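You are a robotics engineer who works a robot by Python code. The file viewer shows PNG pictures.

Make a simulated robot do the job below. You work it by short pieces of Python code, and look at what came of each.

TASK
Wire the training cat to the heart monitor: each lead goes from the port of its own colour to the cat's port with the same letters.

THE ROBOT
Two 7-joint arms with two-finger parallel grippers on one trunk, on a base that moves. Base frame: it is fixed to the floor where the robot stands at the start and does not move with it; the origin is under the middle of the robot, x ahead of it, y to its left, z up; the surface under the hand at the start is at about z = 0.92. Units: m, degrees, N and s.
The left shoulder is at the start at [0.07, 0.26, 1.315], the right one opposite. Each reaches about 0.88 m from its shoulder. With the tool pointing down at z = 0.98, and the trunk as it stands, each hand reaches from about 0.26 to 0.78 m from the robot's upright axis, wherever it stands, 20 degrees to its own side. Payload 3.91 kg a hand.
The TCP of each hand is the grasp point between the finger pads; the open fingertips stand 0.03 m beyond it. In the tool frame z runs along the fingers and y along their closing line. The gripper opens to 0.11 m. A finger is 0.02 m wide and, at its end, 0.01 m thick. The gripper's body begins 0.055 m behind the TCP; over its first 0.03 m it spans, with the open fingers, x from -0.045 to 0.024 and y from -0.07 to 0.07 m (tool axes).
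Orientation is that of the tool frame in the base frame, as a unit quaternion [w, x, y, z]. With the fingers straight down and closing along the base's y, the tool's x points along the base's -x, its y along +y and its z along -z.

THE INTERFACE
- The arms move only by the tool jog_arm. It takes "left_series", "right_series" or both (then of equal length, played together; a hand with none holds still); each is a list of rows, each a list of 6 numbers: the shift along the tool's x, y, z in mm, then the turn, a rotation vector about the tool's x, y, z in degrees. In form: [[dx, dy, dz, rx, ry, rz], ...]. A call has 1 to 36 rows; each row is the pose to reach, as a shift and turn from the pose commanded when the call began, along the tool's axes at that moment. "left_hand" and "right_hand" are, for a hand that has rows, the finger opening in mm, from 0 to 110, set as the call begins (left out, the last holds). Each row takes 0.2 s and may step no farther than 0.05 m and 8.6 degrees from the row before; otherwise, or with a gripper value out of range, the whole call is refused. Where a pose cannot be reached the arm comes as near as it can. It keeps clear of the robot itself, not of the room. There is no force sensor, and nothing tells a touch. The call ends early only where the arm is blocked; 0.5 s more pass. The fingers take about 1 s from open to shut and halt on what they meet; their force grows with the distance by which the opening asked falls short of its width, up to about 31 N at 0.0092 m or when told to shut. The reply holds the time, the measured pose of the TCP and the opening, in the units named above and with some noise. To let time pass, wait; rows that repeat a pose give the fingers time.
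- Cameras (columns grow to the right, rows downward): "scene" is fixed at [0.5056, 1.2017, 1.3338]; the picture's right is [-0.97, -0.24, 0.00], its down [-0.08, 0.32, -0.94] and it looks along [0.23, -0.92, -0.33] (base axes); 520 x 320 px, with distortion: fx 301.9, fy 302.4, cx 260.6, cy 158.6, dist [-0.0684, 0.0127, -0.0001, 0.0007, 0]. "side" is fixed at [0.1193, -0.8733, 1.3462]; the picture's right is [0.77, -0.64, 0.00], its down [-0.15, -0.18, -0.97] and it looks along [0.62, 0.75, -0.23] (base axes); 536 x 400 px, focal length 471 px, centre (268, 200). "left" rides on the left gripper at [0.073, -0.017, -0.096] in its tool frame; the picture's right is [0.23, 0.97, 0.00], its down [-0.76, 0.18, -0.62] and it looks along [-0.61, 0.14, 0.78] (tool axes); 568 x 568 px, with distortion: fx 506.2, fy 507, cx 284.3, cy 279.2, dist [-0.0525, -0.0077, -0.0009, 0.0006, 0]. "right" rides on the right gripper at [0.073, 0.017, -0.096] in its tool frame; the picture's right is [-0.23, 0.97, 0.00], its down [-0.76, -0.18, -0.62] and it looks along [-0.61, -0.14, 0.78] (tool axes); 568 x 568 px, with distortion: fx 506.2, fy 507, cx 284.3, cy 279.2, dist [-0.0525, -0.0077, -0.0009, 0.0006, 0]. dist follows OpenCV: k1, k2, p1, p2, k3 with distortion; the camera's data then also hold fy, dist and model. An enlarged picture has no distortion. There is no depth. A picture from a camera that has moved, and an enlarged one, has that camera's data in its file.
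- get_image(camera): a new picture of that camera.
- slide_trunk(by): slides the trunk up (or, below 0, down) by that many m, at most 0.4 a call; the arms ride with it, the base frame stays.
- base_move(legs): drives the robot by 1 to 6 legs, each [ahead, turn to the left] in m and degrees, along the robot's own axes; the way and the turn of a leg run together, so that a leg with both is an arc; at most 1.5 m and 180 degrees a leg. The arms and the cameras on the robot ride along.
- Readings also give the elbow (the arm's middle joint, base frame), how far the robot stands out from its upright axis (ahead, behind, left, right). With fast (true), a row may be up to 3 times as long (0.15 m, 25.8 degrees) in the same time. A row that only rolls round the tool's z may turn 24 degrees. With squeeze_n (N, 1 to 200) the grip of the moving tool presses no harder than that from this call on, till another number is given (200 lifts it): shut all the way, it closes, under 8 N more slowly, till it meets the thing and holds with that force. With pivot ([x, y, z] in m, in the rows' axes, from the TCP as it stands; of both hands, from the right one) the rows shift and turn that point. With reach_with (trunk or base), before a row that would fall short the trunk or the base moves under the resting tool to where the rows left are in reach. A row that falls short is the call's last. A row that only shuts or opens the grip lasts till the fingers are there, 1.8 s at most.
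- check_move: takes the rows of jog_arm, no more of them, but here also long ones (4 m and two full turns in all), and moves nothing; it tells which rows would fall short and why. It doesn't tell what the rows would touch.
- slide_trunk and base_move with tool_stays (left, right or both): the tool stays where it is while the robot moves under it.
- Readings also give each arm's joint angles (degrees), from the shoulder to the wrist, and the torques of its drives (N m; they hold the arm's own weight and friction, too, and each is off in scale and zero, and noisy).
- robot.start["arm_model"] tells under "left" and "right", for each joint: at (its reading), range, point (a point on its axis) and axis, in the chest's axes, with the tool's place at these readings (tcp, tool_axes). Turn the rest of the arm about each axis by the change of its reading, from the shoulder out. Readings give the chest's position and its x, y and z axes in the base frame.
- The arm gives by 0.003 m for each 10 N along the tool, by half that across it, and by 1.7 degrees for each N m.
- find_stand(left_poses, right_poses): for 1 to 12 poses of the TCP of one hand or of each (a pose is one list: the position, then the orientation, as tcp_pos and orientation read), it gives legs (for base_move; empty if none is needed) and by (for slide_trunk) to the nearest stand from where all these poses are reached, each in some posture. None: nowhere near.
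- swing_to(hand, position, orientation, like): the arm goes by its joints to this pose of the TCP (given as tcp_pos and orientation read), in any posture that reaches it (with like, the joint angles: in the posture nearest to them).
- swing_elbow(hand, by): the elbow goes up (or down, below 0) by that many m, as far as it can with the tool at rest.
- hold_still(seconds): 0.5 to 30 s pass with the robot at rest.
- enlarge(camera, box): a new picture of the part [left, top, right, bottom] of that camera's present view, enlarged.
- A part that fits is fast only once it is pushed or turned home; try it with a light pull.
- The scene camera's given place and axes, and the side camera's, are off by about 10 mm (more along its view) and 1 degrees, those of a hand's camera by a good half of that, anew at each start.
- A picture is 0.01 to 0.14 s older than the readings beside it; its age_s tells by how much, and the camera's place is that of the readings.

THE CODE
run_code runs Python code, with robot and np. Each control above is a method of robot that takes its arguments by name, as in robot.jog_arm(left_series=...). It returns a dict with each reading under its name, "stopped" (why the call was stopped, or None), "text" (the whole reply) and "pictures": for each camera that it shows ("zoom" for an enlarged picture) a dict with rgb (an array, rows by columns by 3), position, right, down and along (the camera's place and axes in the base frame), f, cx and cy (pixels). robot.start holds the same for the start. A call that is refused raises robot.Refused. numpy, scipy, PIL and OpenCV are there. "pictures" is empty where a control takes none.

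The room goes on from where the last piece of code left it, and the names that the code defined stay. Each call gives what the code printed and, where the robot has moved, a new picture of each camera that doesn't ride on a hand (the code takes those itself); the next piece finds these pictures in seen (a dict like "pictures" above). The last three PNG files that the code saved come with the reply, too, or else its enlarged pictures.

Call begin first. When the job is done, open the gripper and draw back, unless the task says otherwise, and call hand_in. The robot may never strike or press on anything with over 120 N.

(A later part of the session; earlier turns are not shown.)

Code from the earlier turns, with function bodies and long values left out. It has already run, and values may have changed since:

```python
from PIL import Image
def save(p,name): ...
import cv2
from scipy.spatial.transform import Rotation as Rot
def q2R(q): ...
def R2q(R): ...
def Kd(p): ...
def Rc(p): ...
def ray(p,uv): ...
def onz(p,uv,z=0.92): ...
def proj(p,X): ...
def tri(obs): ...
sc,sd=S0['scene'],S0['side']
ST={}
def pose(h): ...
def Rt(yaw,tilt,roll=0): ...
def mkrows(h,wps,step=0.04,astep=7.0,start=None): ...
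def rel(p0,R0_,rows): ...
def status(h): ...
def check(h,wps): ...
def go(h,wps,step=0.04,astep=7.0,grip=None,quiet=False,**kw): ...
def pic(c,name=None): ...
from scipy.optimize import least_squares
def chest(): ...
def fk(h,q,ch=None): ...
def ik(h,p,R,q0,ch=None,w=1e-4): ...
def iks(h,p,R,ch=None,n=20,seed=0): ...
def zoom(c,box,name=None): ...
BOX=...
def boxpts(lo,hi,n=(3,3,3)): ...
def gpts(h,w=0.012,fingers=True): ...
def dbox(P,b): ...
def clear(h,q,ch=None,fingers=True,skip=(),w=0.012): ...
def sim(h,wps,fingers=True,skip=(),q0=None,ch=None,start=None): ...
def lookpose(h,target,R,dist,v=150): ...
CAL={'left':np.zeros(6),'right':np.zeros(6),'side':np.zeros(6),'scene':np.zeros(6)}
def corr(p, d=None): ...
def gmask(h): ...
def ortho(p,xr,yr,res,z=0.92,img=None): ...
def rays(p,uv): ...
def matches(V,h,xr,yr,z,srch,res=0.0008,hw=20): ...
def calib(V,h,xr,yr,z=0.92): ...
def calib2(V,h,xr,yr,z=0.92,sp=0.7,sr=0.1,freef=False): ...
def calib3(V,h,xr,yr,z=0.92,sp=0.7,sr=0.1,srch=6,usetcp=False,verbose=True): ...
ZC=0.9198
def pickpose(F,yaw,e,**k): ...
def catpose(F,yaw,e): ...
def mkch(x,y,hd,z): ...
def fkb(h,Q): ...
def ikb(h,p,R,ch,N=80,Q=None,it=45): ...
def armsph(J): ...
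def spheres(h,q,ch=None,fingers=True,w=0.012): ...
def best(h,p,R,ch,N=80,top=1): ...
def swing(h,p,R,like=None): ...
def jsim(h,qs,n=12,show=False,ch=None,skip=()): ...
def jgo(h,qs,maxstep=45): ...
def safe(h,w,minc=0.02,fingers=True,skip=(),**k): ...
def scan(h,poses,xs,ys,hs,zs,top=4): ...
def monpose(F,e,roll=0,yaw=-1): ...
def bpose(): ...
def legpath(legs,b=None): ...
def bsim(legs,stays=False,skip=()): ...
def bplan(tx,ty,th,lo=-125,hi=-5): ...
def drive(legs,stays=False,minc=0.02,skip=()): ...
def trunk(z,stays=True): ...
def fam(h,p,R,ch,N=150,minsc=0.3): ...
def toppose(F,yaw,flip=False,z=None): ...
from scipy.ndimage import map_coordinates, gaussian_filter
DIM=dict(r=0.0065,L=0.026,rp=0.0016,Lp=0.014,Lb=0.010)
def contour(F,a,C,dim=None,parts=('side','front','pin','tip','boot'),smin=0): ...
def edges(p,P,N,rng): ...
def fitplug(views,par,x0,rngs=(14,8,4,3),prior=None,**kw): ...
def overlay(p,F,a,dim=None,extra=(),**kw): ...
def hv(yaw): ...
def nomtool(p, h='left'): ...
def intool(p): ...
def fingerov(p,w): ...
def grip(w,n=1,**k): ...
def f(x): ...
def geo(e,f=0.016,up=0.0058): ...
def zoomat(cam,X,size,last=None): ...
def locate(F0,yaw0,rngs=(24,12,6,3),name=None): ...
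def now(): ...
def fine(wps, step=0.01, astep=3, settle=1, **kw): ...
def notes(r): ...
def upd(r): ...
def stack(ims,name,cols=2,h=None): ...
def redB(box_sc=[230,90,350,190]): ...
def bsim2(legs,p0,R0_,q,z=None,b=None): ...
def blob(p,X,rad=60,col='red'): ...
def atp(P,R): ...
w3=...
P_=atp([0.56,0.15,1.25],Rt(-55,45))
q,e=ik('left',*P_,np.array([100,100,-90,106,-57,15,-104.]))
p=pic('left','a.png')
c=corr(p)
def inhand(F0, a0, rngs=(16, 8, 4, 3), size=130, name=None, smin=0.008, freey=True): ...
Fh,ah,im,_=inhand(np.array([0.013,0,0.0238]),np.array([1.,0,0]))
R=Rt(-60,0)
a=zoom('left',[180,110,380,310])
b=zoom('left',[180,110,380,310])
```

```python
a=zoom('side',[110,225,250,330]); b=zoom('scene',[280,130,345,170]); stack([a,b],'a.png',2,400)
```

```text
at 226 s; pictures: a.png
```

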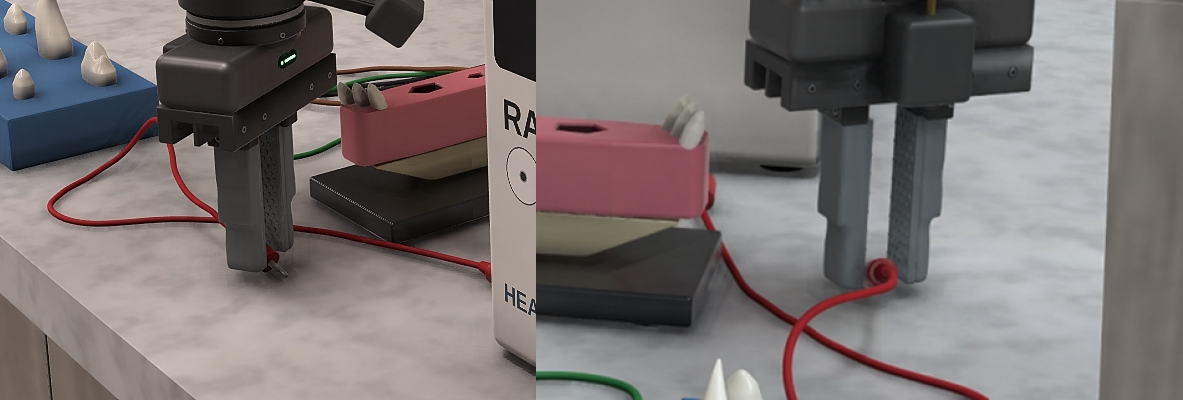

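```python
ims=[]
for w_ in (30,50):
    grip(w_,n=3); upd(robot.hold_still(seconds=1.5)); ims.append(zoom('side',[110,225,250,330]))
stack(ims,'a.png',2,330); pic('left','b.png')
```

```text
at 232 s; pictures: scene, side, a.png, b.png
```

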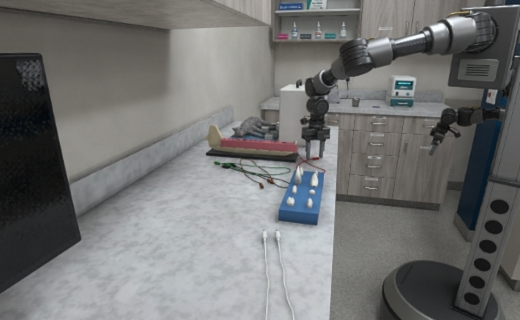

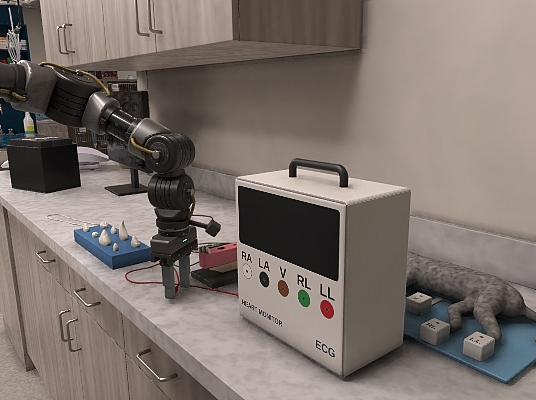

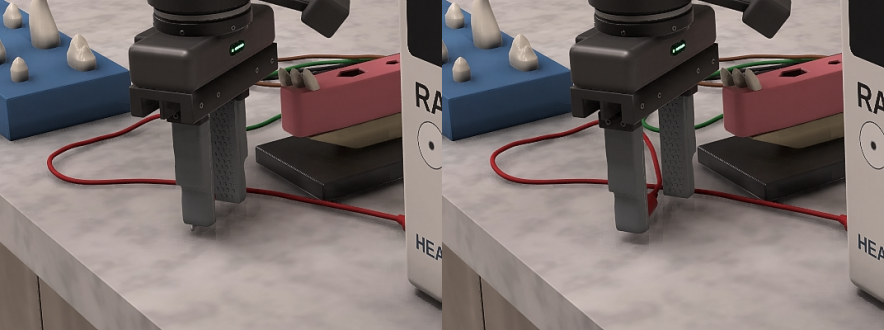

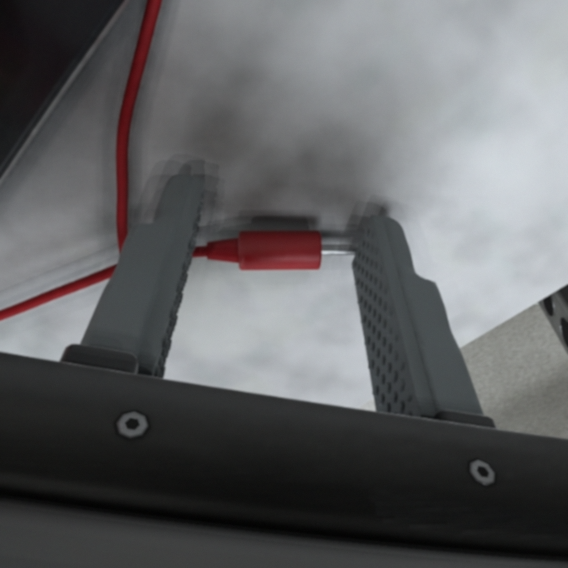

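```python
p,R=pose('left')
safe('left',[(p+[0,0,0.05],R),([0.52,0.02,1.16],Rt(-40,35))],minc=0.0,skip=('counter',),step=0.02,grip=50)
upd(robot.hold_still(seconds=2)); grip(110,n=2)
def topview(p,xr,yr,name,res=0.0008,z=0.924):
    im,W,uv=ortho(corr(p),xr,yr,res,z); im=im.copy()
    for x in np.arange(np.ceil(xr[0]*20)/20,xr[1],0.05):
        r=int((xr[1]-x)/res); cv2.line(im,(0,r),(8,r),(255,255,0)); cv2.putText(im,'%.2f'%x,(10,r+4),0,0.35,(255,255,0))
        for y in np.arange(np.ceil(yr[0]*20)/20,yr[1],0.05): cv2.circle(im,(int((yr[1]-y)/res),r),1,(255,255,0),-1)
    for y in np.arange(np.ceil(yr[0]*20)/20,yr[1],0.05):
        c=int((yr[1]-y)/res); cv2.putText(im,'%.2f'%y,(c-14,12),0,0.35,(255,255,0))
    Image.fromarray(im).save(name); return im
p=pic('left','a.png'); topview(p,(0.42,0.8),(-0.25,0.22),'b.png');
```

```text
sim: clear (0.037, 'jaw', 'grip') err 0.0 margin 16 q [ 85.  81. -94. 123. -51. -22. -67.]
left p [0.5215 0.0191 1.1578] z [ 0.437 -0.367 -0.821] x [ 0.627 -0.531  0.571] w 0.0497 q [81.8, 80.6, -90.7, 123.5, -51.7, -22.2, -66.9] elbow [0.3294, 0.3384, 1.4122] t 234.7
at 238 s; pictures: scene, side, a.png, b.png
```

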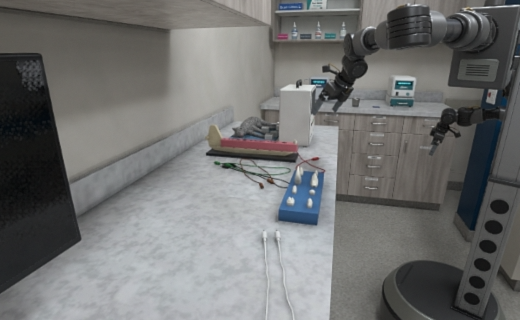

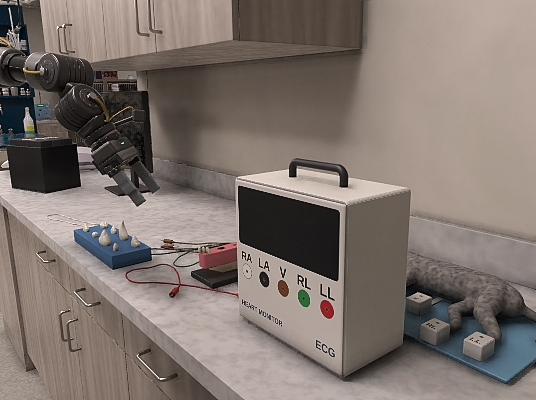

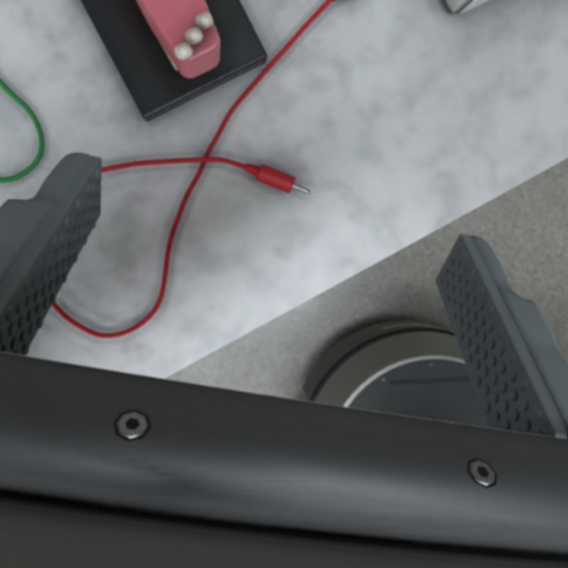

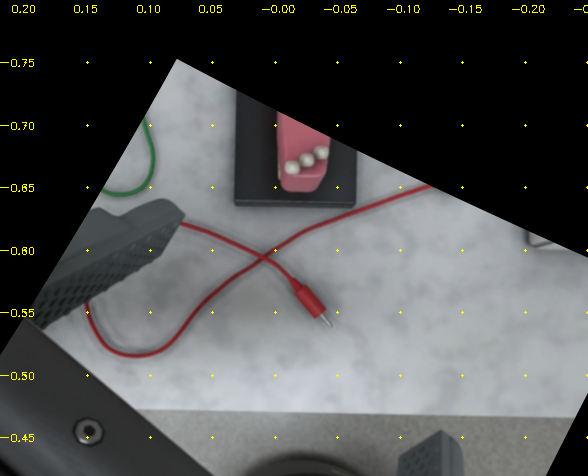

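```python
def guess(p,tip,bootend):
    c=corr(p); T=onz(c,tip,0.926);B=onz(c,bootend,0.926); a=(T-B)/np.linalg.norm(T-B); return T-0.0135*a,np.degrees(np.arctan2(a[1],a[0]))
F,yaw=guess(p,(309,191),(247,167)); F,yaw,im=locate(F,yaw,name='a.png')
pp,R=toppose(F,yaw); R=Rt(yaw+18,0)
sim('left',[(pp+[0,0,0.05],R),(pp,R),([0.52,-0.165,0.955],Rt(-98,0))],skip=('counter',))
print(best('left',*pickpose([0.518,-0.18,0.926],-98,38),chest()))
```

```text
plug [ 0.5489 -0.0356  0.9263] -139.8 res 0.35
sim: clear (0.008, 'jaw', 'grip') err 0.0 margin 18 q [  74.   28. -103.   69.  -66.   -6. -118.]
(0.98, 29, 0.059, [49.0, 48.0, -78.0, 69.0, -31.0, 26.0, -143.0], [0.38, 0.18, 1.24])
at 238 s; pictures: a.png
```

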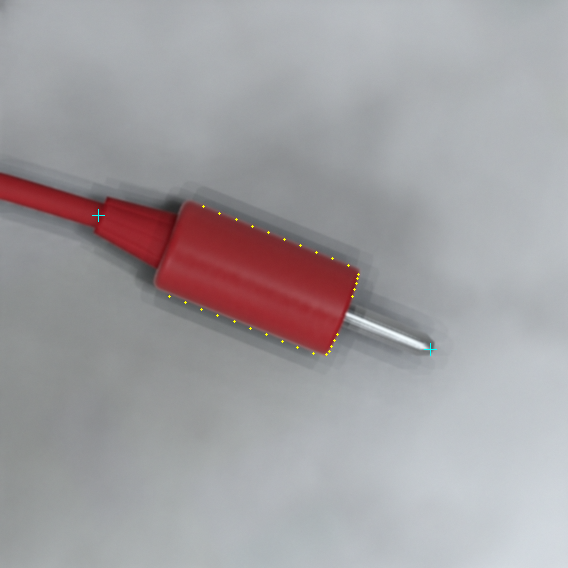

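```python
BOX['jaw']=([0.64,-0.043,0.92],[1.03,0.005,1.0]); BOX['plate']=([0.634,-0.066,0.92],[1.04,0.035,0.937])
if safe('left',[(pp+[0,0,0.07],Rt(-90,10)),(pp+[0,0,0.03],R)],minc=0.015,skip=('counter',),grip=36):
    fine([(pp+[0,0,0.015],R)]); fine([(pp+[0,0,0.0005],R)],step=0.005)
    print(grip(0,n=2,squeeze_n=15)); upd(robot.hold_still(seconds=0.5)); a=zoom('left',[180,110,380,310])
    if 0.009<ST['left_gripper_width']<0.014:
        p0,R0_=pose('left')
        safe('left',[(p0+[0,0,0.004],R0_),([0.525,-0.10,0.955],Rt(-105,0)),([0.52,-0.175,0.955],Rt(-98,0))],minc=0.005,skip=('counter',),step=0.008,astep=3)
    b=zoom('side',[110,225,270,345]); stack([a,b],'a.png',2,400)
```

```text
sim: clear (0.038, 'jaw', 'grip') err 0.0 margin 23 q [  81.   45. -112.   77.  -60.   -0. -149.]
left p [ 0.5589 -0.0284  0.9821] z [ 0.003 -0.001 -1.   ] x [-0.528 -0.849 -0.001] w 0.0357 q [80.0, 44.7, -111.3, 77.4, -60.8, -1.0, -149.5] elbow [0.4396, 0.14, 1.3649] t 241.3
fine err mm [-0.   1.8  0.2] deg [-0.09 -0.03  0.14] w 0.0357
fine err mm [ 0.3 -0.9 -2. ] deg [-0.17 -0.06  0.  ] w 0.0357
0.0124
sim: clear (0.018, 'mon', 'grip') err 0.0 margin 19 q [  74.   26. -104.   67.  -65.   -5. -117.]
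left p [ 0.5193 -0.1753  0.9547] z [-0.002 -0.001 -1.   ] x [-0.137 -0.991  0.002] w 0.0123 q [74.2, 26.2, -104.0, 67.9, -65.3, -5.3, -117.0] elbow [0.4352, 0.0185, 1.3192] t 250.8
at 251 s; pictures: scene, side, a.png
```

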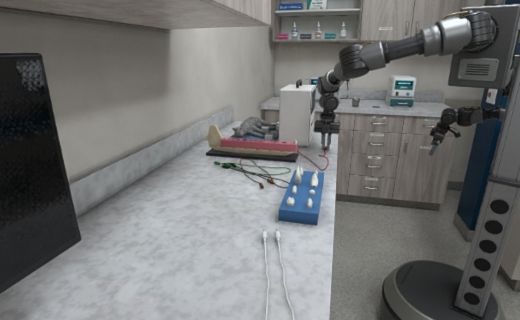

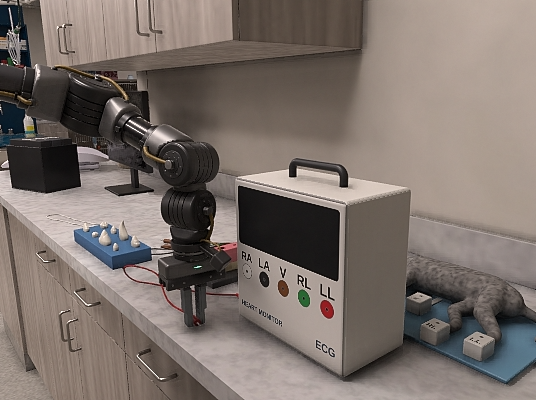

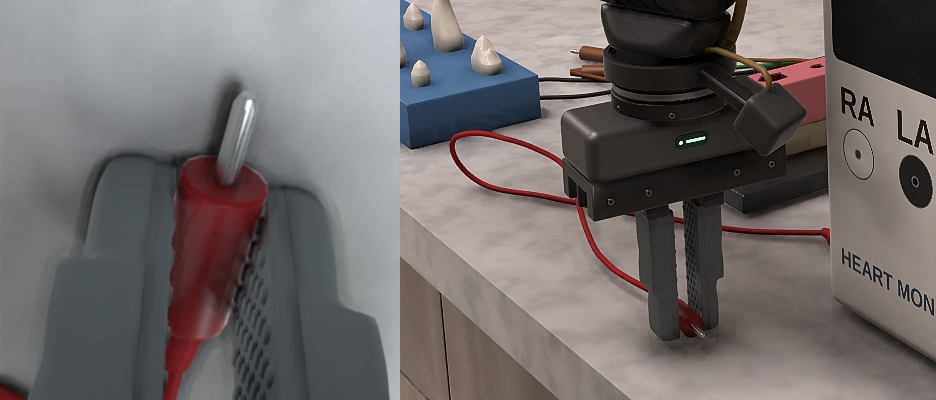

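```python
p0,R0_=now(); fine([([p0[0],p0[1],ZC+0.031],R0_)],step=0.003)
grip(20,n=3,squeeze_n=200); upd(robot.hold_still(seconds=2))
a=zoom('left',[180,110,380,310]); b=zoom('side',[110,235,250,340]); stack([a,b],'a.png',2,400)
```

```text
fine err mm [-0.4  1.3  1.3] deg [ 0.05 -0.07 -0.01] w 0.0123
at 255 s; pictures: scene, side, a.png
```

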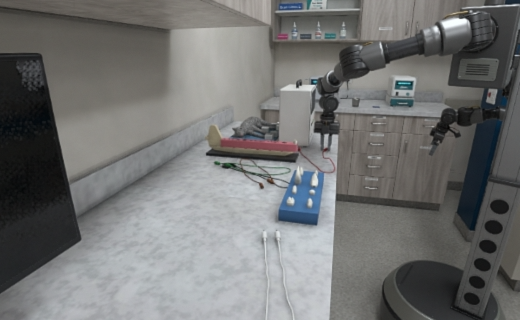

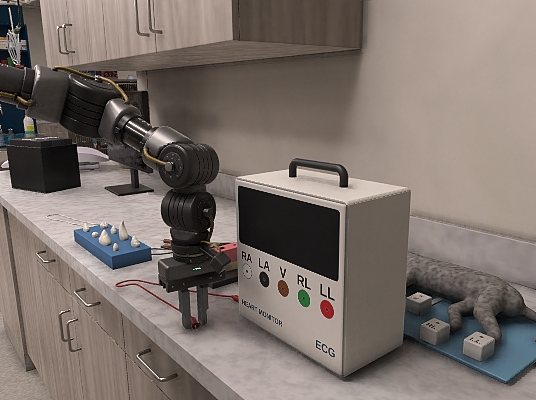

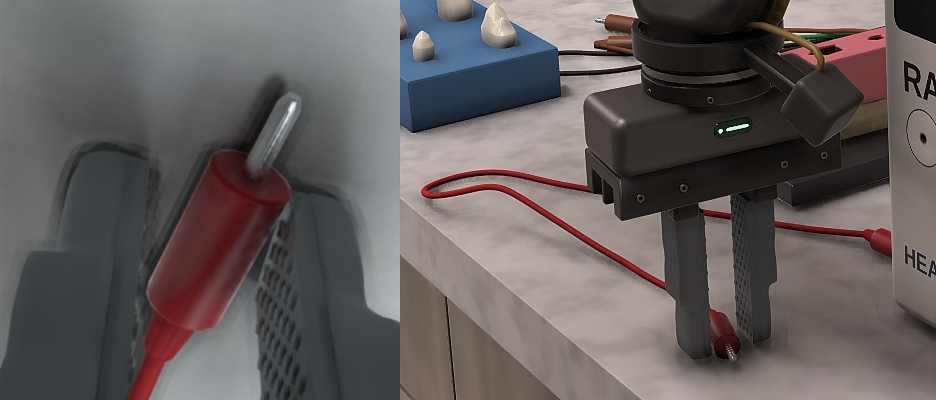

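```python
grip(16.5,n=3); upd(robot.hold_still(seconds=0.5))
CT=np.array([-0.01,0,0.03])
p0,R0_=now(); C0=p0+R0_@CT; y0=np.degrees(np.arctan2(R0_[1,0],R0_[0,0])); print(C0,y0)
F=p0+R0_@np.array([0.0115,0,0.0235]); F,yaw,im=locate(F,y0-8,rngs=(16,8,4,3))
print('F ahead of C',(F-C0)@hv(np.radians(y0)))
Cn=C0+hv(np.radians(y0))*((F-C0)@hv(np.radians(y0))-0.017); Cn[2]=ZC+0.002
wp=[]
for t in np.linspace(0,1,14)[1:]:
    R=Rt(y0-5*t,52*t); wp.append((C0+(Cn-C0)*t+[0,0,0.001*np.sin(np.pi*t)]-R@CT,R))
c,e,q=sim('left',wp,skip=('counter',))
if c>0.01 and e<1e-3: fine(wp,astep=4.1)
a=zoom('left',[190,70,390,270]); b=zoom('side',[110,235,250,340]); stack([im,a,b],'a.png',3,380)
```

```text
[ 0.5199 -0.1633  0.9217] -97.81812704261962
plug [ 0.5148 -0.1853  0.9263] -107.1 res 0.48
F ahead of C 0.02252014138098257
sim: clear (0.019, 'mon', 'grip') err 0.0 margin 22 q [  55.   46.  -90.   66.  -26.   32. -141.]
fine err mm [-1.1 -0.4 -1.4] deg [-0.25 -0.17 -0.03] w 0.0173
at 260 s; pictures: scene, side, a.png
```

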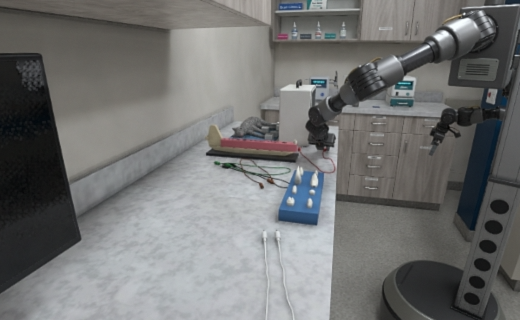

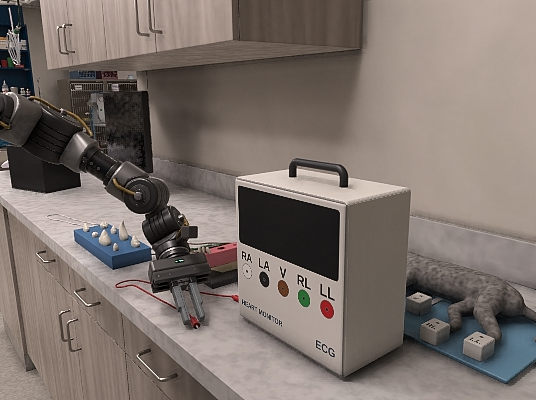

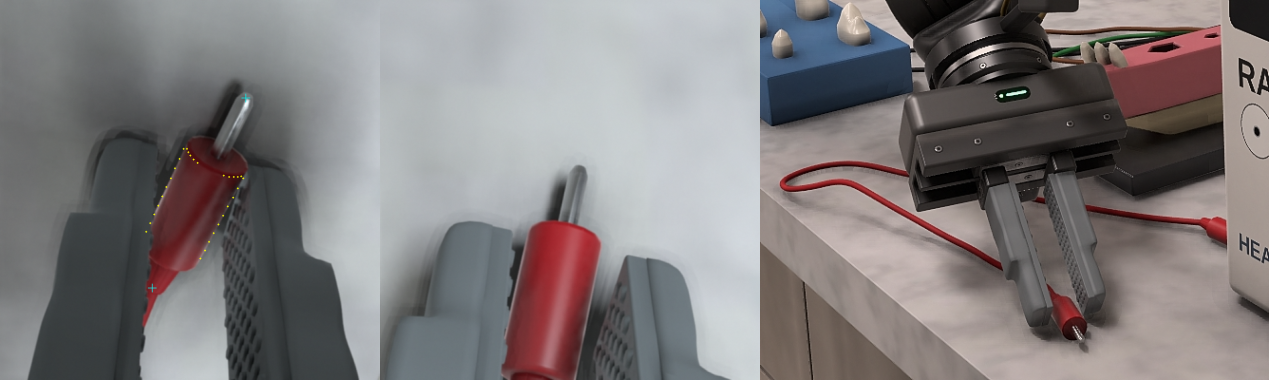

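```python
def toolof(F,yaw):
    p0,R0_=now(); C0=p0+R0_@CT; y0=np.degrees(np.arctan2(R0_[1,2],R0_[0,2])); d=F-C0; h_=hv(np.radians(y0))
    print('ahead of corner %.1f side %.1f up %.1f dyaw %.1f'%(d@h_*1000,d@np.array([-h_[1],h_[0],0])*1000,d[2]*1000,yaw-y0)); return R0_.T@(F-p0),R0_.T@hv(np.radians(yaw))
F,yaw,im=locate(F,-103,rngs=(20,10,5,3)); toolof(F,yaw)
print(grip(0,n=2,squeeze_n=12)); upd(robot.hold_still(seconds=0.5)); print(grip(0,n=2,squeeze_n=200)); upd(robot.hold_still(seconds=0.5))
F,yaw,im2=locate(F,-103,rngs=(14,7,4,3)); Fh,ah=toolof(F,yaw); print(Fh,ah)
HZ0=zoom('left',[235,125,335,225])
stack([im,im2,HZ0],'a.png',3,400)
```

```text
plug [ 0.5146 -0.1858  0.9263] -102.8 res 1.12
ahead of corner 16.8 side 0.2 up 5.9 dyaw -0.1
0.0118
0.0114
plug [ 0.5152 -0.1859  0.9263] -103.3 res 0.32
ahead of corner 17.1 side 0.6 up 5.8 dyaw -0.6
[ 0.0051 -0.0006  0.04  ] [0.6124 0.0085 0.7905]
at 262 s; pictures: scene, side, a.png
```

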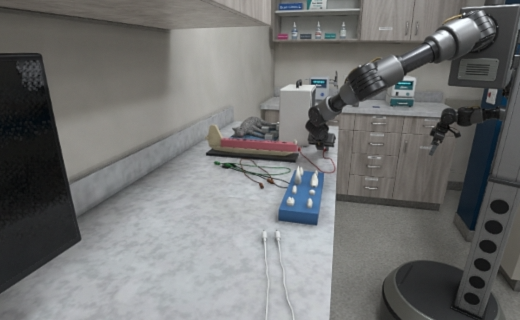

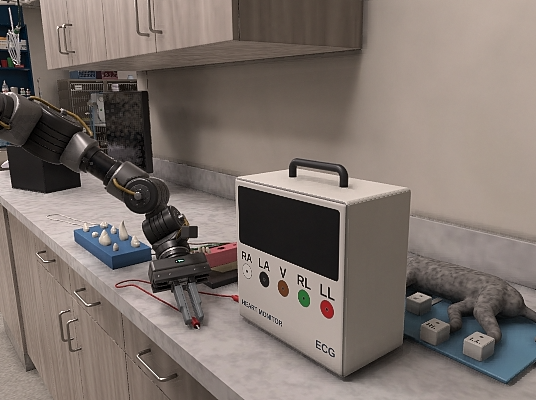

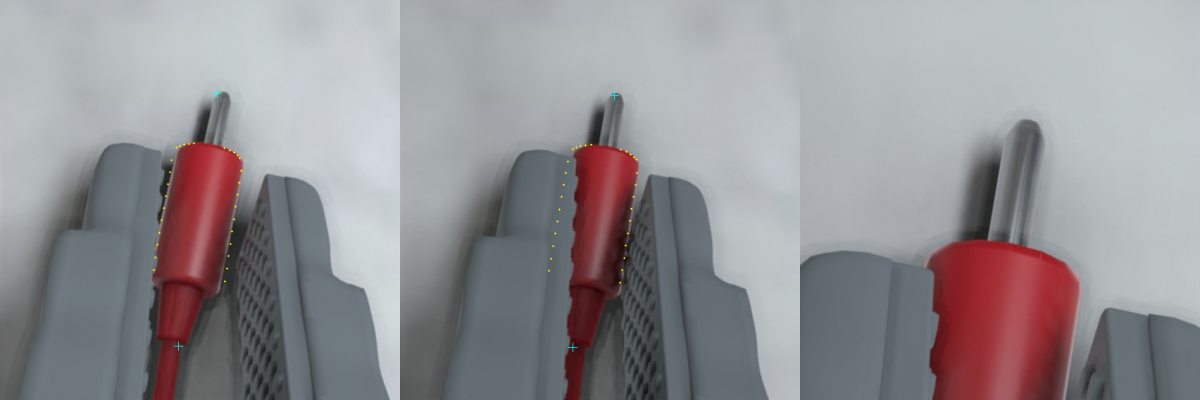

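```python
Fh=np.array([0.0051,-0.0003,0.040]); ah=np.array([np.sin(np.radians(37.8)),0,np.cos(np.radians(37.8))])
def plugpose(Fw,aw,zhint,Fh,ah):
    # tool pose that puts the plug's face centre at Fw with its axis along aw; the tool's z leans toward zhint
    aw=np.array(aw,float)/np.linalg.norm(aw); b=np.array(zhint)-aw*(aw@np.array(zhint)); b/=np.linalg.norm(b)
    bh=np.array([0,0,1.])-ah*ah[2]; bh/=np.linalg.norm(bh)
    R=np.array([aw,b,np.cross(aw,b)]).T@np.array([ah,bh,np.cross(ah,bh)])
    return np.array(Fw)-R@Fh,R
AM_=hv(np.radians(-1.0)); ZH=np.array([0,-np.sin(np.radians(25)),-np.cos(np.radians(25))])
p0,R0_=pose('left')
w=[(p0+[0,0,0.06],R0_),([0.50,-0.22,1.07],Rt(-50,52)),plugpose([0.53,-0.30,1.06],AM_,ZH,Fh,ah)]
sim('left',w+[plugpose([0.592,-0.435,1.028],AM_,ZH,Fh,ah)],skip=('counter',))
safe('left',w,skip=('counter',),step=0.012,astep=4)
M1=pic('left','a.png'); HZ1=zoom('left',[235,125,335,225],'b.png')
```

```text
sim: clear (0.004, 'mon', 'grip') err 0.0 margin 30 q [ 53.   7. -75.  66.   8. -65. -76.]
sim: clear (0.051, 'jaw', 'grip') err 0.0 margin 32 q [ 53.  29. -87. 105.  18. -83. -74.]
left p [ 0.4946 -0.2929  1.0777] z [ 0.788 -0.272 -0.553] x [0.616 0.318 0.721] w 0.0114 q [53.3, 28.9, -87.8, 105.1, 18.4, -83.9, -74.5] elbow [0.3908, 0.0629, 1.2184] t 269.4
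at 270 s; pictures: scene, side, a.png, b.png
```

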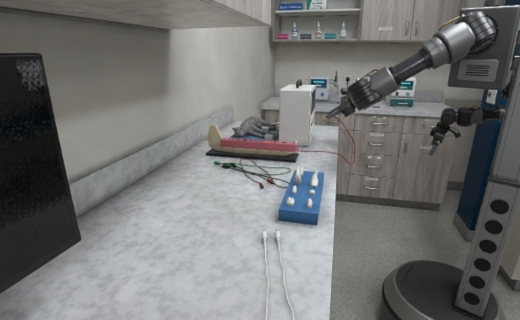

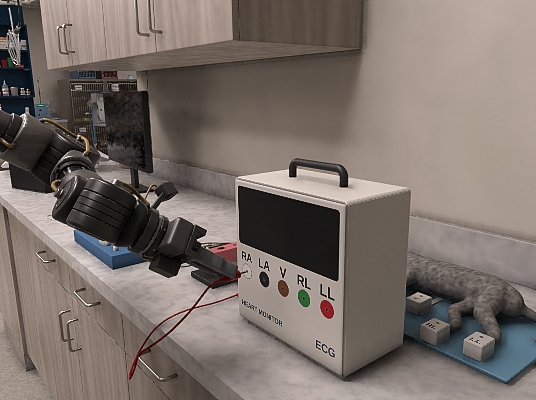

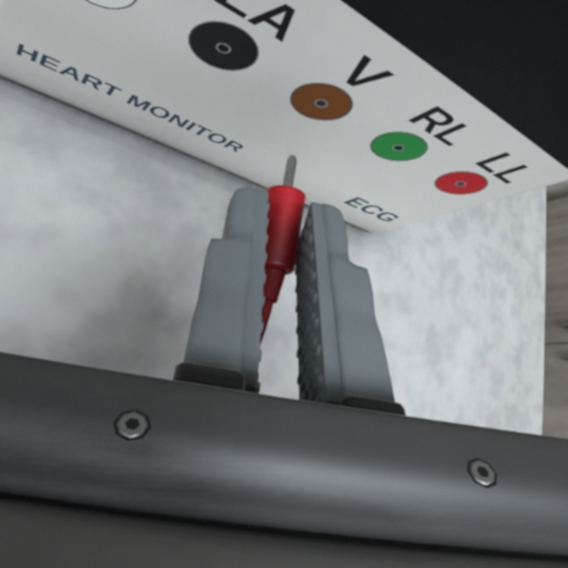

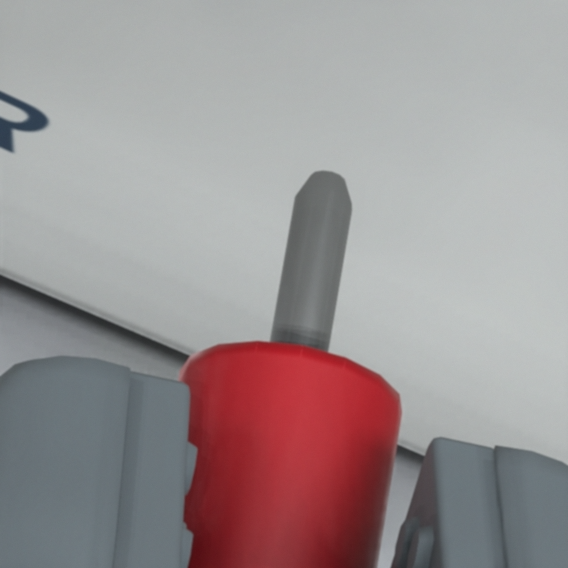

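```python
MP={'RA':np.array([0.5955,-0.2352,1.0285]),'LA':np.array([0.5942,-0.2857,1.028]),'V':np.array([0.5933,-0.3358,1.0284]),'RL':np.array([0.5927,-0.3857,1.0287]),'LL':np.array([0.592,-0.4357,1.0287])}
MV=[M1]; MZ=[zoom('left',[170,0,370,200]),zoom('left',[340,70,520,250])]
for Fw in ([0.50,-0.36,1.045],[0.54,-0.41,1.03]):
    safe('left',[plugpose(Fw,AM_,ZH,Fh,ah)],step=0.012); upd(robot.hold_still(seconds=0.5))
    p=pic('left'); MV.append(p); print(proj(corr(p),np.array(list(MP.values()))).round(0).tolist())
stack(MV[1:],'a.png')
print(proj(corr(M1),np.array(list(MP.values()))).round(0).tolist())
```

```text
sim: clear (0.082, 'mon', 'grip') err 0.0 margin 29 q [ 55.  19. -92.  97.  20. -86. -71.]
left p [ 0.4652 -0.3508  1.0642] z [ 0.784 -0.27  -0.559] x [0.621 0.32  0.716] w 0.0114 q [54.6, 19.5, -90.9, 98.1, 18.0, -86.3, -71.3] elbow [0.382, 0.0008, 1.2093] t 273.4
[[-41.0, -218.0], [114.0, -124.0], [242.0, -42.0], [341.0, 24.0], [419.0, 79.0]]
sim: clear (0.056, 'mon', 'grip') err 0.0 margin 34 q [ 52.  12. -83.  81.  13. -76. -73.]
left p [ 0.5059 -0.401   1.0479] z [ 0.786 -0.269 -0.557] x [0.618 0.331 0.713] w 0.0114 q [51.4, 11.7, -82.0, 80.8, 16.0, -76.0, -76.7] elbow [0.3544, -0.0424, 1.1897] t 276.0
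[[-158.0, -140.0], [-98.0, -180.0], [96.0, -73.0], [248.0, 18.0], [360.0, 89.0]]
[[103.0, -22.0], [230.0, 50.0], [328.0, 105.0], [406.0, 149.0], [468.0, 185.0]]
at 277 s; pictures: scene, side, a.png
```

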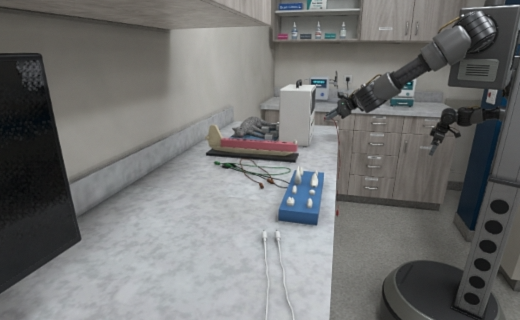

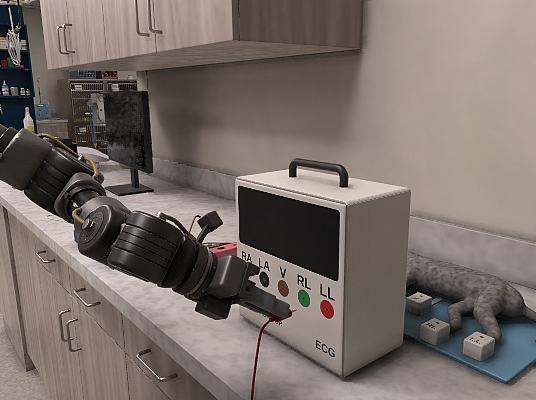

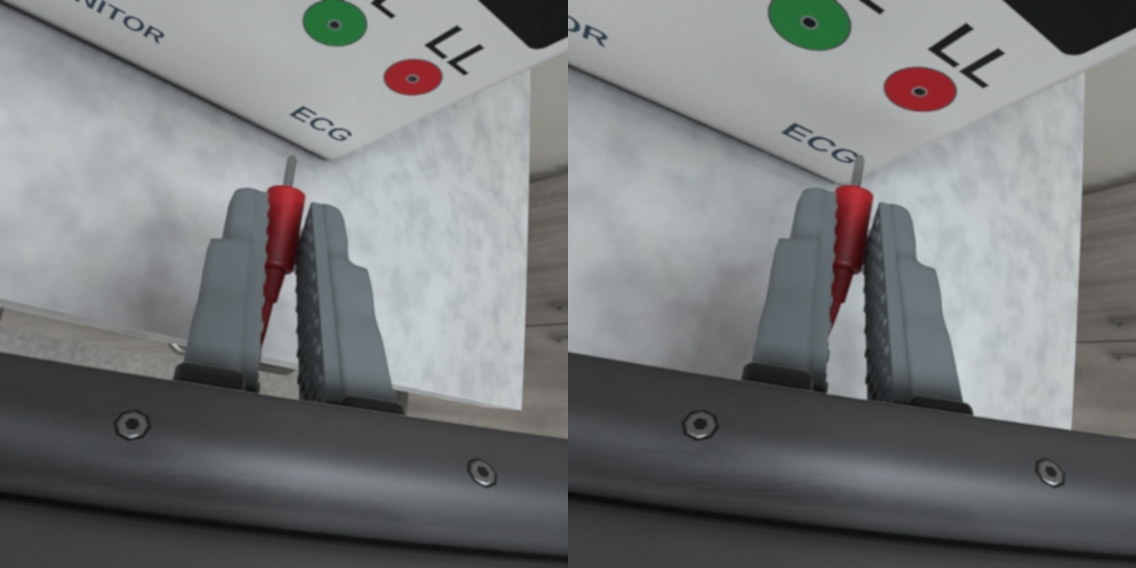

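```python
def circpts(c,n,r,k=24):
    n=n/np.linalg.norm(n); u=np.cross(n,[0,0,1.]) if abs(n[2])<0.9 else np.array([1.,0,0]); u/=np.linalg.norm(u); v=np.cross(n,u)
    th=np.linspace(0,2*np.pi,k,endpoint=False); N=np.cos(th)[:,None]*u+np.sin(th)[:,None]*v; return c+r*N,N
def fitdisc(p,X,n,r,rngs=(12,6,3,2),freer=True):
    # centre of a disc in one picture, in its plane
    u=circpts(X,n,1,4)[1]; x=np.array([0,0,r])
    for rng in rngs:
        P,N=circpts(X+x[0]*u[0]+x[1]*u[1],n,x[2],32); e,nn,w=edges(p,P,N,rng)
        f=lambda x:np.r_[((proj(p,circpts(X+x[0]*u[0]+x[1]*u[1],n,x[2],32)[0])-e)*nn).sum(1)*w,(x[2]-r)*(0 if freer else 1e5)]
        s=least_squares(f,x,loss='cauchy',f_scale=max(0.5,rng/4),x_scale=1e-3); x=s.x
    c=X+x[0]*u[0]+x[1]*u[1]; return proj(p,c)[0],x[2],float(np.median(np.abs(s.fun))),c
OB={k:[] for k in MP}
man=[(MV[0],dict(LA=(223,48),V=(321,103),RL=(399,147),LL=(461,184))),(MV[1],dict(RL=(334,24),LL=(412,78))),(MV[2],dict(RL=(241,22),LL=(352,91)))]
for p,d in man:
    c=corr(p)
    for k,uv in d.items():
        o,v=ray(c,uv); X=o+v*((MP[k]-o)@AM_)/(v@AM_)
        u,r,e,cc=fitdisc(c,X,AM_,0.015,rngs=(5,3,2)); OB[k].append((c,u)); print(k,u.round(1),round(r*1000,2),round(e,2),cc)
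for k in('RL','LL'): print(k,tri(OB[k]))
SZ=zoom('side',[285,275,355,327],'a.png'); print(SZ['f'])
```

```text
LA [223.1  46.9] 13.5 0.04 [ 0.5942 -0.283   1.0278]
V [320.8 102.3] 13.63 0.08 [ 0.5934 -0.3322  1.0276]
RL [398.2 146.8] 13.74 0.17 [ 0.5928 -0.3818  1.027 ]
LL [460.4 182.9] 13.68 0.16 [ 0.5921 -0.4314  1.0267]
RL [334.2  23.6] 13.81 0.05 [ 0.5927 -0.3833  1.0268]
LL [412.2  77.6] 13.7 0.08 [ 0.592  -0.433   1.0267]
RL [241.1  21.2] 13.74 0.04 [ 0.5927 -0.3849  1.0258]
LL [351.4  90.4] 13.68 0.07 [ 0.592  -0.4341  1.0257]
RL (array([ 0.5961, -0.386 ,  1.0229]), [4.8608690938854124e-05, 0.0006035368361896213, 0.0005879693070439654])
LL (array([ 0.5948, -0.4361,  1.0234]), [0.0001492924238914198, 0.000552761925842336, 0.0005268339224173083])
3608.8
at 279 s; pictures: a.png
```

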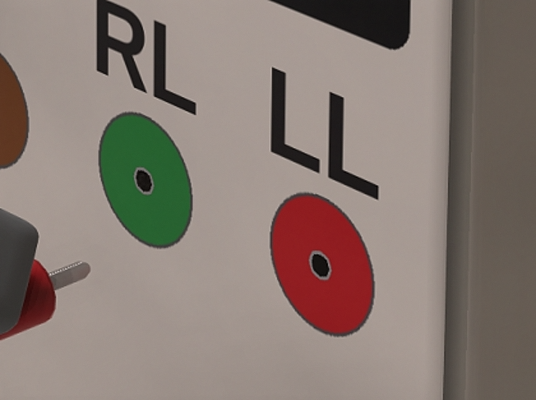

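```python
AM_=hv(np.radians(-1.2)); UM=np.array([-AM_[1],AM_[0],0])
LLp=np.array([0.5948,-0.4361,1.0232])
for i,k in enumerate(['LL','RL','V','LA','RA']): MP[k]=LLp+UM*0.05*i
# side camera: turn it so that the ports fit
sdn=dict(sd,cam='side'); obs=[]
for k,uv in dict(RL=(144,181),LL=(320,264)).items():
    o,v=ray(SZ,uv); X=o+v*((MP[k]-o)@AM_)/(v@AM_); obs.append((SZ,MP[k],fitdisc(SZ,X,AM_,0.014,rngs=(10,5,3))[0]))
for k,uv in dict(RA=(247,270),LA=(264,279),V=(283,288)).items():
    o,v=ray(sdn,uv); X=o+v*((MP[k]-o)@AM_)/(v@AM_); obs.append((sdn,MP[k],fitdisc(sdn,X,AM_,0.014,rngs=(3,2))[0]))
def f(x): return np.r_[np.concatenate([(proj(corr(p,x),X)[0]-u)*(471/p['f'])*(3 if p['f']>600 else 1) for p,X,u in obs])/0.3,x[:3]/np.radians(1),x[3:]/[0.01,0.01,0.02]]
s=least_squares(f,np.zeros(6),x_scale=1e-2); CAL['side']=s.x; print(np.degrees(s.x[:3]),s.x[3:]*1000,s.fun.round(1))
def look2(X,Fh,ah,name='a.png',side=True,size=100):
    Z=zoomat('left',X,size); t,R=nomtool(Z); Fw=t+R@Fh; aw=R@ah; out=[corr(Z)]
    if side: out.append(corr(zoomat('side',X,60)))
    ims=[]
    for c in out:
        im=c['rgb'].copy()
        for P,col in((Fw+aw*DIM['Lp'],(0,255,255)),(Fw,(0,255,255)),(X,(255,255,0))):
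            u=proj(c,P)[0]; cv2.circle(im,(int(round(u[0])),int(round(u[1]))),2,col,-1)
        print('pred tip',proj(c,Fw+aw*DIM['Lp'])[0].round(1),'hole',proj(c,X)[0].round(1)); ims.append(np.pad(im,((0,568-im.shape[0]),(0,0),(0,0))))
    stack(ims,name,2); return out
tgt=plugpose(MP['LL']-AM_*0.0195,AM_,ZH,Fh,ah)
fine([plugpose(MP['LL']-AM_*0.028,AM_,ZH,Fh,ah)]); fine([tgt],step=0.004); upd(robot.hold_still(seconds=0.5))
VV=look2(MP['LL'],Fh,ah)
```

```text
[-0.1665  0.4663  0.6215] [-4.7634  3.1823 -1.4743] [-0.8 -0.9  0.4  0.6  0.3  0.1  0.4  0.4  0.5  0.7 -0.2  0.5  0.6 -0.5  0.3 -0.1]
fine err mm [ 0.2 -1.   2.7] deg [-0.27 -0.02  0.23] w 0.0114
fine err mm [ 0.3  0.3 -0.6] deg [ 0.33  0.18 -0.36] w 0.0114
pred tip [257.2 382.2] hole [282.3 287.5]
pred tip [240.9 213.2] hole [267.7 199.3]
at 286 s; pictures: scene, side, a.png
```

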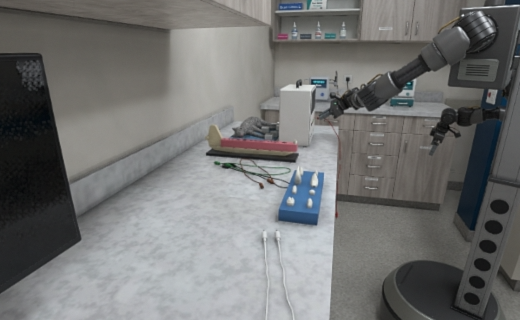

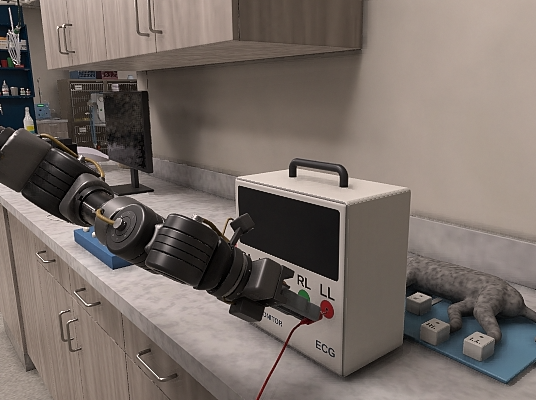

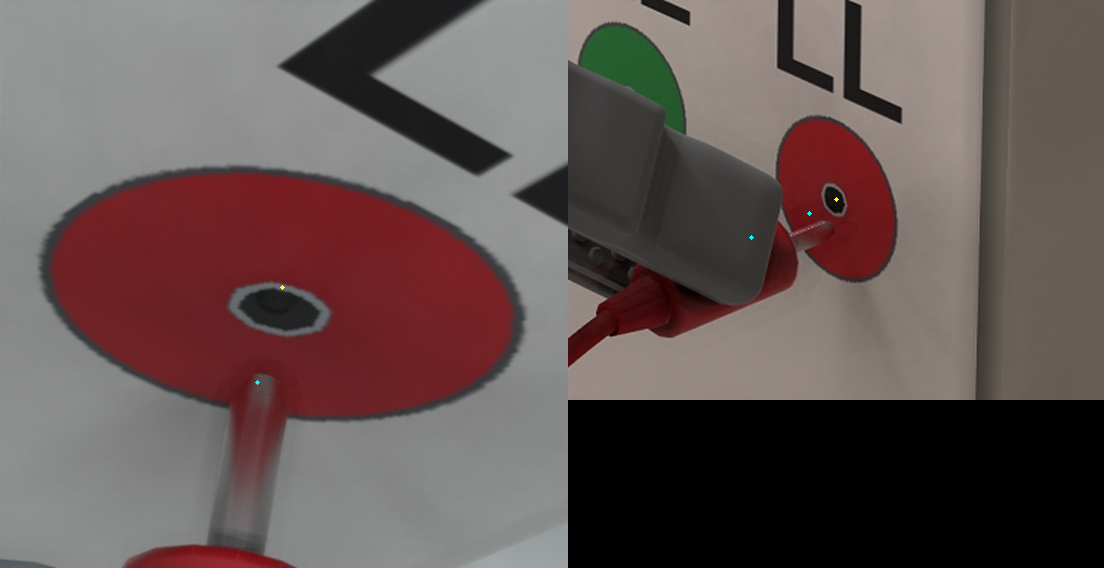

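```python
def crop(p,c,half=50,s=5,marks=()):
    im=p['rgb'] if isinstance(p,dict) else p; x0,y0=int(c[0])-half,int(c[1])-half
    im=np.pad(im,((half*2,half*2),(half*2,half*2),(0,0)))[y0+2*half:y0+4*half,x0+2*half:x0+4*half].astype(np.float32)
    lo,hi=np.percentile(im,0.5),np.percentile(im,99.7); im=(np.clip((im-lo)/(hi-lo),0,1)**0.8*255).astype(np.uint8)
    im=cv2.resize(im,None,fx=s,fy=s,interpolation=cv2.INTER_CUBIC); st=10 if half<=60 else 20
    for v in range((x0//st+1)*st,x0+2*half,st):
        u=int((v-x0+0.5)*s); cv2.line(im,(u,0),(u,6),(255,255,0)); 
        if v%(2*st)==0: cv2.putText(im,str(v),(u-10,17),0,0.35,(255,255,0))
    for v in range((y0//st+1)*st,y0+2*half,st):
        u=int((v-y0+0.5)*s); cv2.line(im,(0,u),(6,u),(255,255,0)); 
        if v%(2*st)==0: cv2.putText(im,str(v),(8,u+4),0,0.35,(255,255,0))
    for m in marks: cv2.drawMarker(im,(int((m[0]-x0+0.5)*s),int((m[1]-y0+0.5)*s)),(0,255,255),cv2.MARKER_CROSS,9,1)
    return im
def discuv(c,uv,X,n,r=0.0137,rngs=(12,6,3)):
    o,v=ray(c,uv); return fitdisc(c,o+v*((X-o)@n)/(v@n),n,r,rngs)
h1=discuv(VV[0],(280,308),MP['LL']-AM_*0.002,AM_,0.014); h2=discuv(VV[1],(266,199.5),MP['LL'],AM_,0.014); print(h1,h2)
stack([crop(VV[0],(265,350),100,2.5,[h1[0],(262,383)]),crop(VV[1],(245,225),50,5,[h2[0],(261,228)])],'a.png')
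H=tri([(VV[0],(280,308.5)),(VV[1],h2[0])]); T=tri([(VV[0],(262,383)),(VV[1],(261,228))]); print(H,T)
d=H[0]-T[0]; print('hole-tip: along',d@AM_*1000,'left',d@UM*1000,'up',d[2]*1000)
```

```text
(array([280.6925, 303.4505]), np.float64(0.01407021290538595), 0.3384259132754356, array([ 0.5928, -0.4352,  1.0247])) (array([267.2235, 198.4663]), np.float64(0.014090940729196026), 0.3900508115273503, array([ 0.5948, -0.436 ,  1.0233]))
(array([ 0.5939, -0.4364,  1.0234]), [0.00048823816515629386, 0.00048823816515620284]) (array([ 0.5909, -0.438 ,  1.0198]), [0.00033145057081361275, 0.00033145057081374757])
hole-tip: along 2.972602292148678 left 1.6905878106396253 up 3.622356683261385
at 286 s; pictures: a.png
```

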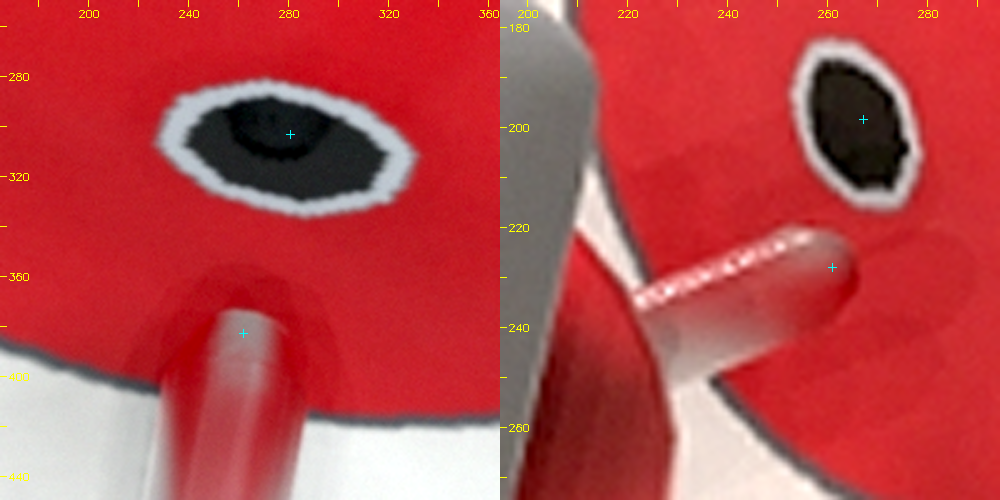

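```python
def nudge(d,rot=None,pivot=None,n=None,hold=1,**kw):
    # relative move, world axes, mm; rot: world rotation vector in degrees about pivot (tool frame, m)
    R=now()[1]; d=np.array(d,float); n=n or int(max(1,np.ceil(np.linalg.norm(d)/3))); rv=np.zeros(3) if rot is None else R.T@np.array(rot,float)
    rows=[[float(v) for v in np.r_[R.T@d*i/n,rv*i/n]] for i in range(1,n+1)]; rows+=[rows[-1]]*hold
    if pivot is not None: kw['pivot']=[float(v) for v in pivot]
    p0=np.array(ST['left_tcp_pos']); t0=np.array(ST['left_joint torques'])
    upd(robot.jog_arm(left_series=rows,**kw)); print('nudge',d.round(1),'read',((np.array(ST['left_tcp_pos'])-p0)*1000).round(1),'dtorque',(np.array(ST['left_joint torques'])-t0).round(1),'w',ST['left_gripper_width'])
def darkblob(c,uv,rad):
    g=c['rgb'].astype(float).max(2); yy,xx=np.mgrid[:g.shape[0],:g.shape[1]]; near=np.hypot(xx-uv[0],yy-uv[1])<rad
    g=gaussian_filter(g,0.8); lo=np.percentile(g[near],3); hi=np.percentile(g[near],80); m=((g<(lo+0.5*(hi-lo)))&near).astype(np.uint8)
    n,lab,st,cen=cv2.connectedComponentsWithStats(m); i=1+np.argmax(st[1:,4]); return cen[i],st[i]
BOXL=None
def pair(X,boxl=None,boxs=None):
    a=corr(zoom('left',boxl)); b=corr(zoom('side',boxs)) if boxs is not None else None; return a,b
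BL=[245,100,345,200]; u=proj(corr(pic('side')),MP['LL'])[0]; BS=[round(u[0])-32,round(u[1])-22,round(u[0])+28,round(u[1])+23]
nudge(UM*1.7+np.array([0,0,3.6])); upd(robot.hold_still(seconds=0.5))
a,b=pair(None,BL,BS)
tipL=proj(a,nomtool(a)[0]+nomtool(a)[1]@(Fh+ah*0.0135))[0]; print(tipL)
h1=darkblob(a,tipL+[10,-45],70)[0]; h2=darkblob(b,proj(b,MP['LL'])[0],22)[0]; print(h1,h2)
stack([crop(a,tipL+[5,-20],100,2.5,[h1,tipL+[5,1]]),crop(b,h2+[-20,10],50,5,[h2])],'a.png')
```

```text
nudge [0.  1.7 3.6] read [-0.7  2.1  3.8] dtorque [-0.1 -0.1 -0.3  0.1  0.1 -0.   0. ] w 0.0114
[274.7229 209.092 ]
[287.6187 136.0549] [283.5707 199.6263]
at 291 s; pictures: scene, side, a.png
```

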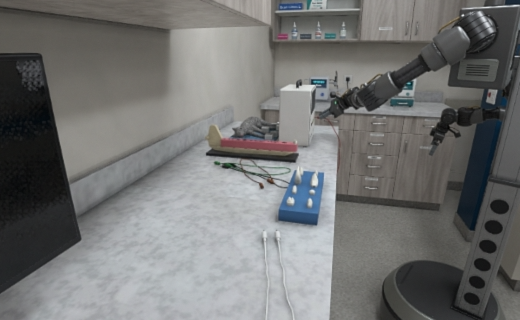

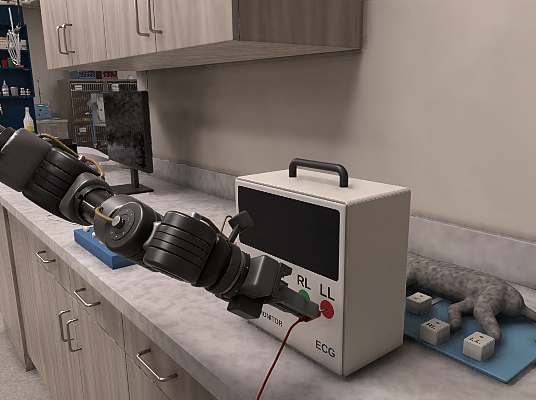

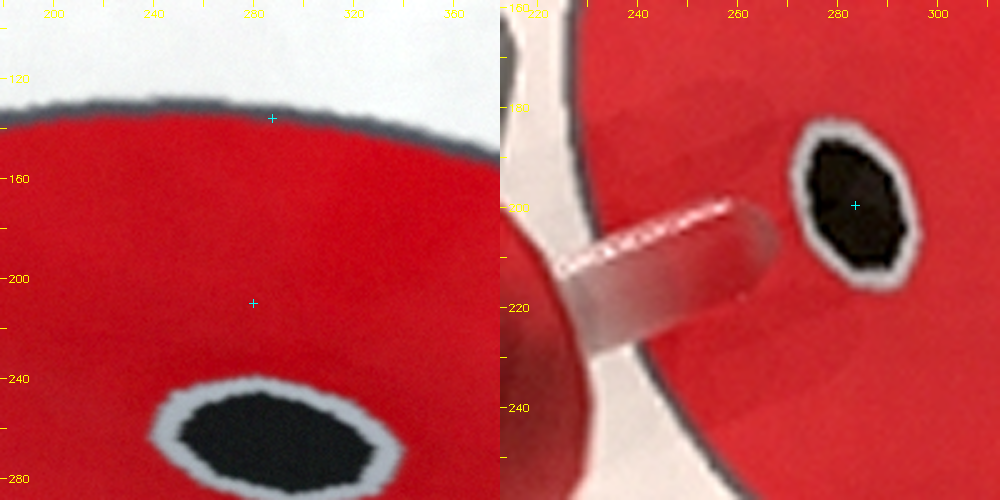

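```python
_nom=nomtool
def corr(p,d=None):
    if 'nomcam' in p: p=dict(p,**p['nomcam'])
    d=CAL[p['cam']] if d is None else d
    R=Rc(p); q=dict(p); Rn=R@Rot.from_rotvec(d[:3]).as_matrix(); q['nomcam']={k:p[k] for k in('position','right','down','along')}
    q['position']=np.array(p['position'])+R@d[3:6]; q['right'],q['down'],q['along']=Rn.T
    return q
def nomtool(p,h='left'): return _nom(dict(p,**p['nomcam']) if 'nomcam' in p else p,h)
def tpt(c,Pt): t,R=nomtool(c); return t+R@Pt
# tip in the tool frame: on the ray seen in the hand camera, at the known depth
def tipfrom(c,uv,T0):
    o,v=ray(c,uv); t,R=nomtool(c); o=R.T@(o-t); v=R.T@v; return o+v*((T0-o)@v)
VV=[corr(dict(v,nomcam=v.get('nomcam'))) if 'nomcam' in v else v for v in VV]
Th=tipfrom(corr(HZ1),(324.5,180),Fh+ah*0.0135); print(Th,Fh+ah*0.0135)
a,b=pair(None,BL,BS); tipL=proj(a,tpt(a,Th))[0]
h1=darkblob(a,(290,265),60)[0]; h2=darkblob(b,proj(b,MP['LL'])[0],22)[0]; tipS=(265,206.3)
stack([crop(a,tipL+[5,-20],100,2.5,[h1,tipL]),crop(b,h2+[-20,10],50,5,[h2,tipS])],'a.png')
def rel2(a,b,h1,h2,t1,t2,ax):
    H=tri([(a,h1),(b,h2)]); T=tri([(a,t1),(b,t2)]); d=(H[0]-T[0])*1000; lat=d-ax*(d@ax)
    print('hole-tip: along %.2f lateral'%(d@ax),lat.round(2),'skew',round(H[1][0]*1e3,2),round(T[1][0]*1e3,2)); return d@ax,lat
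al,lat=rel2(a,b,h1,h2,tipL,tipS,AM_)
```

```text
[ 0.0133 -0.      0.0506] [ 0.0134 -0.0003  0.0507]
hole-tip: along 3.82 lateral [-0.01 -0.66  0.31] skew 0.26 0.35
at 291 s; pictures: a.png
```

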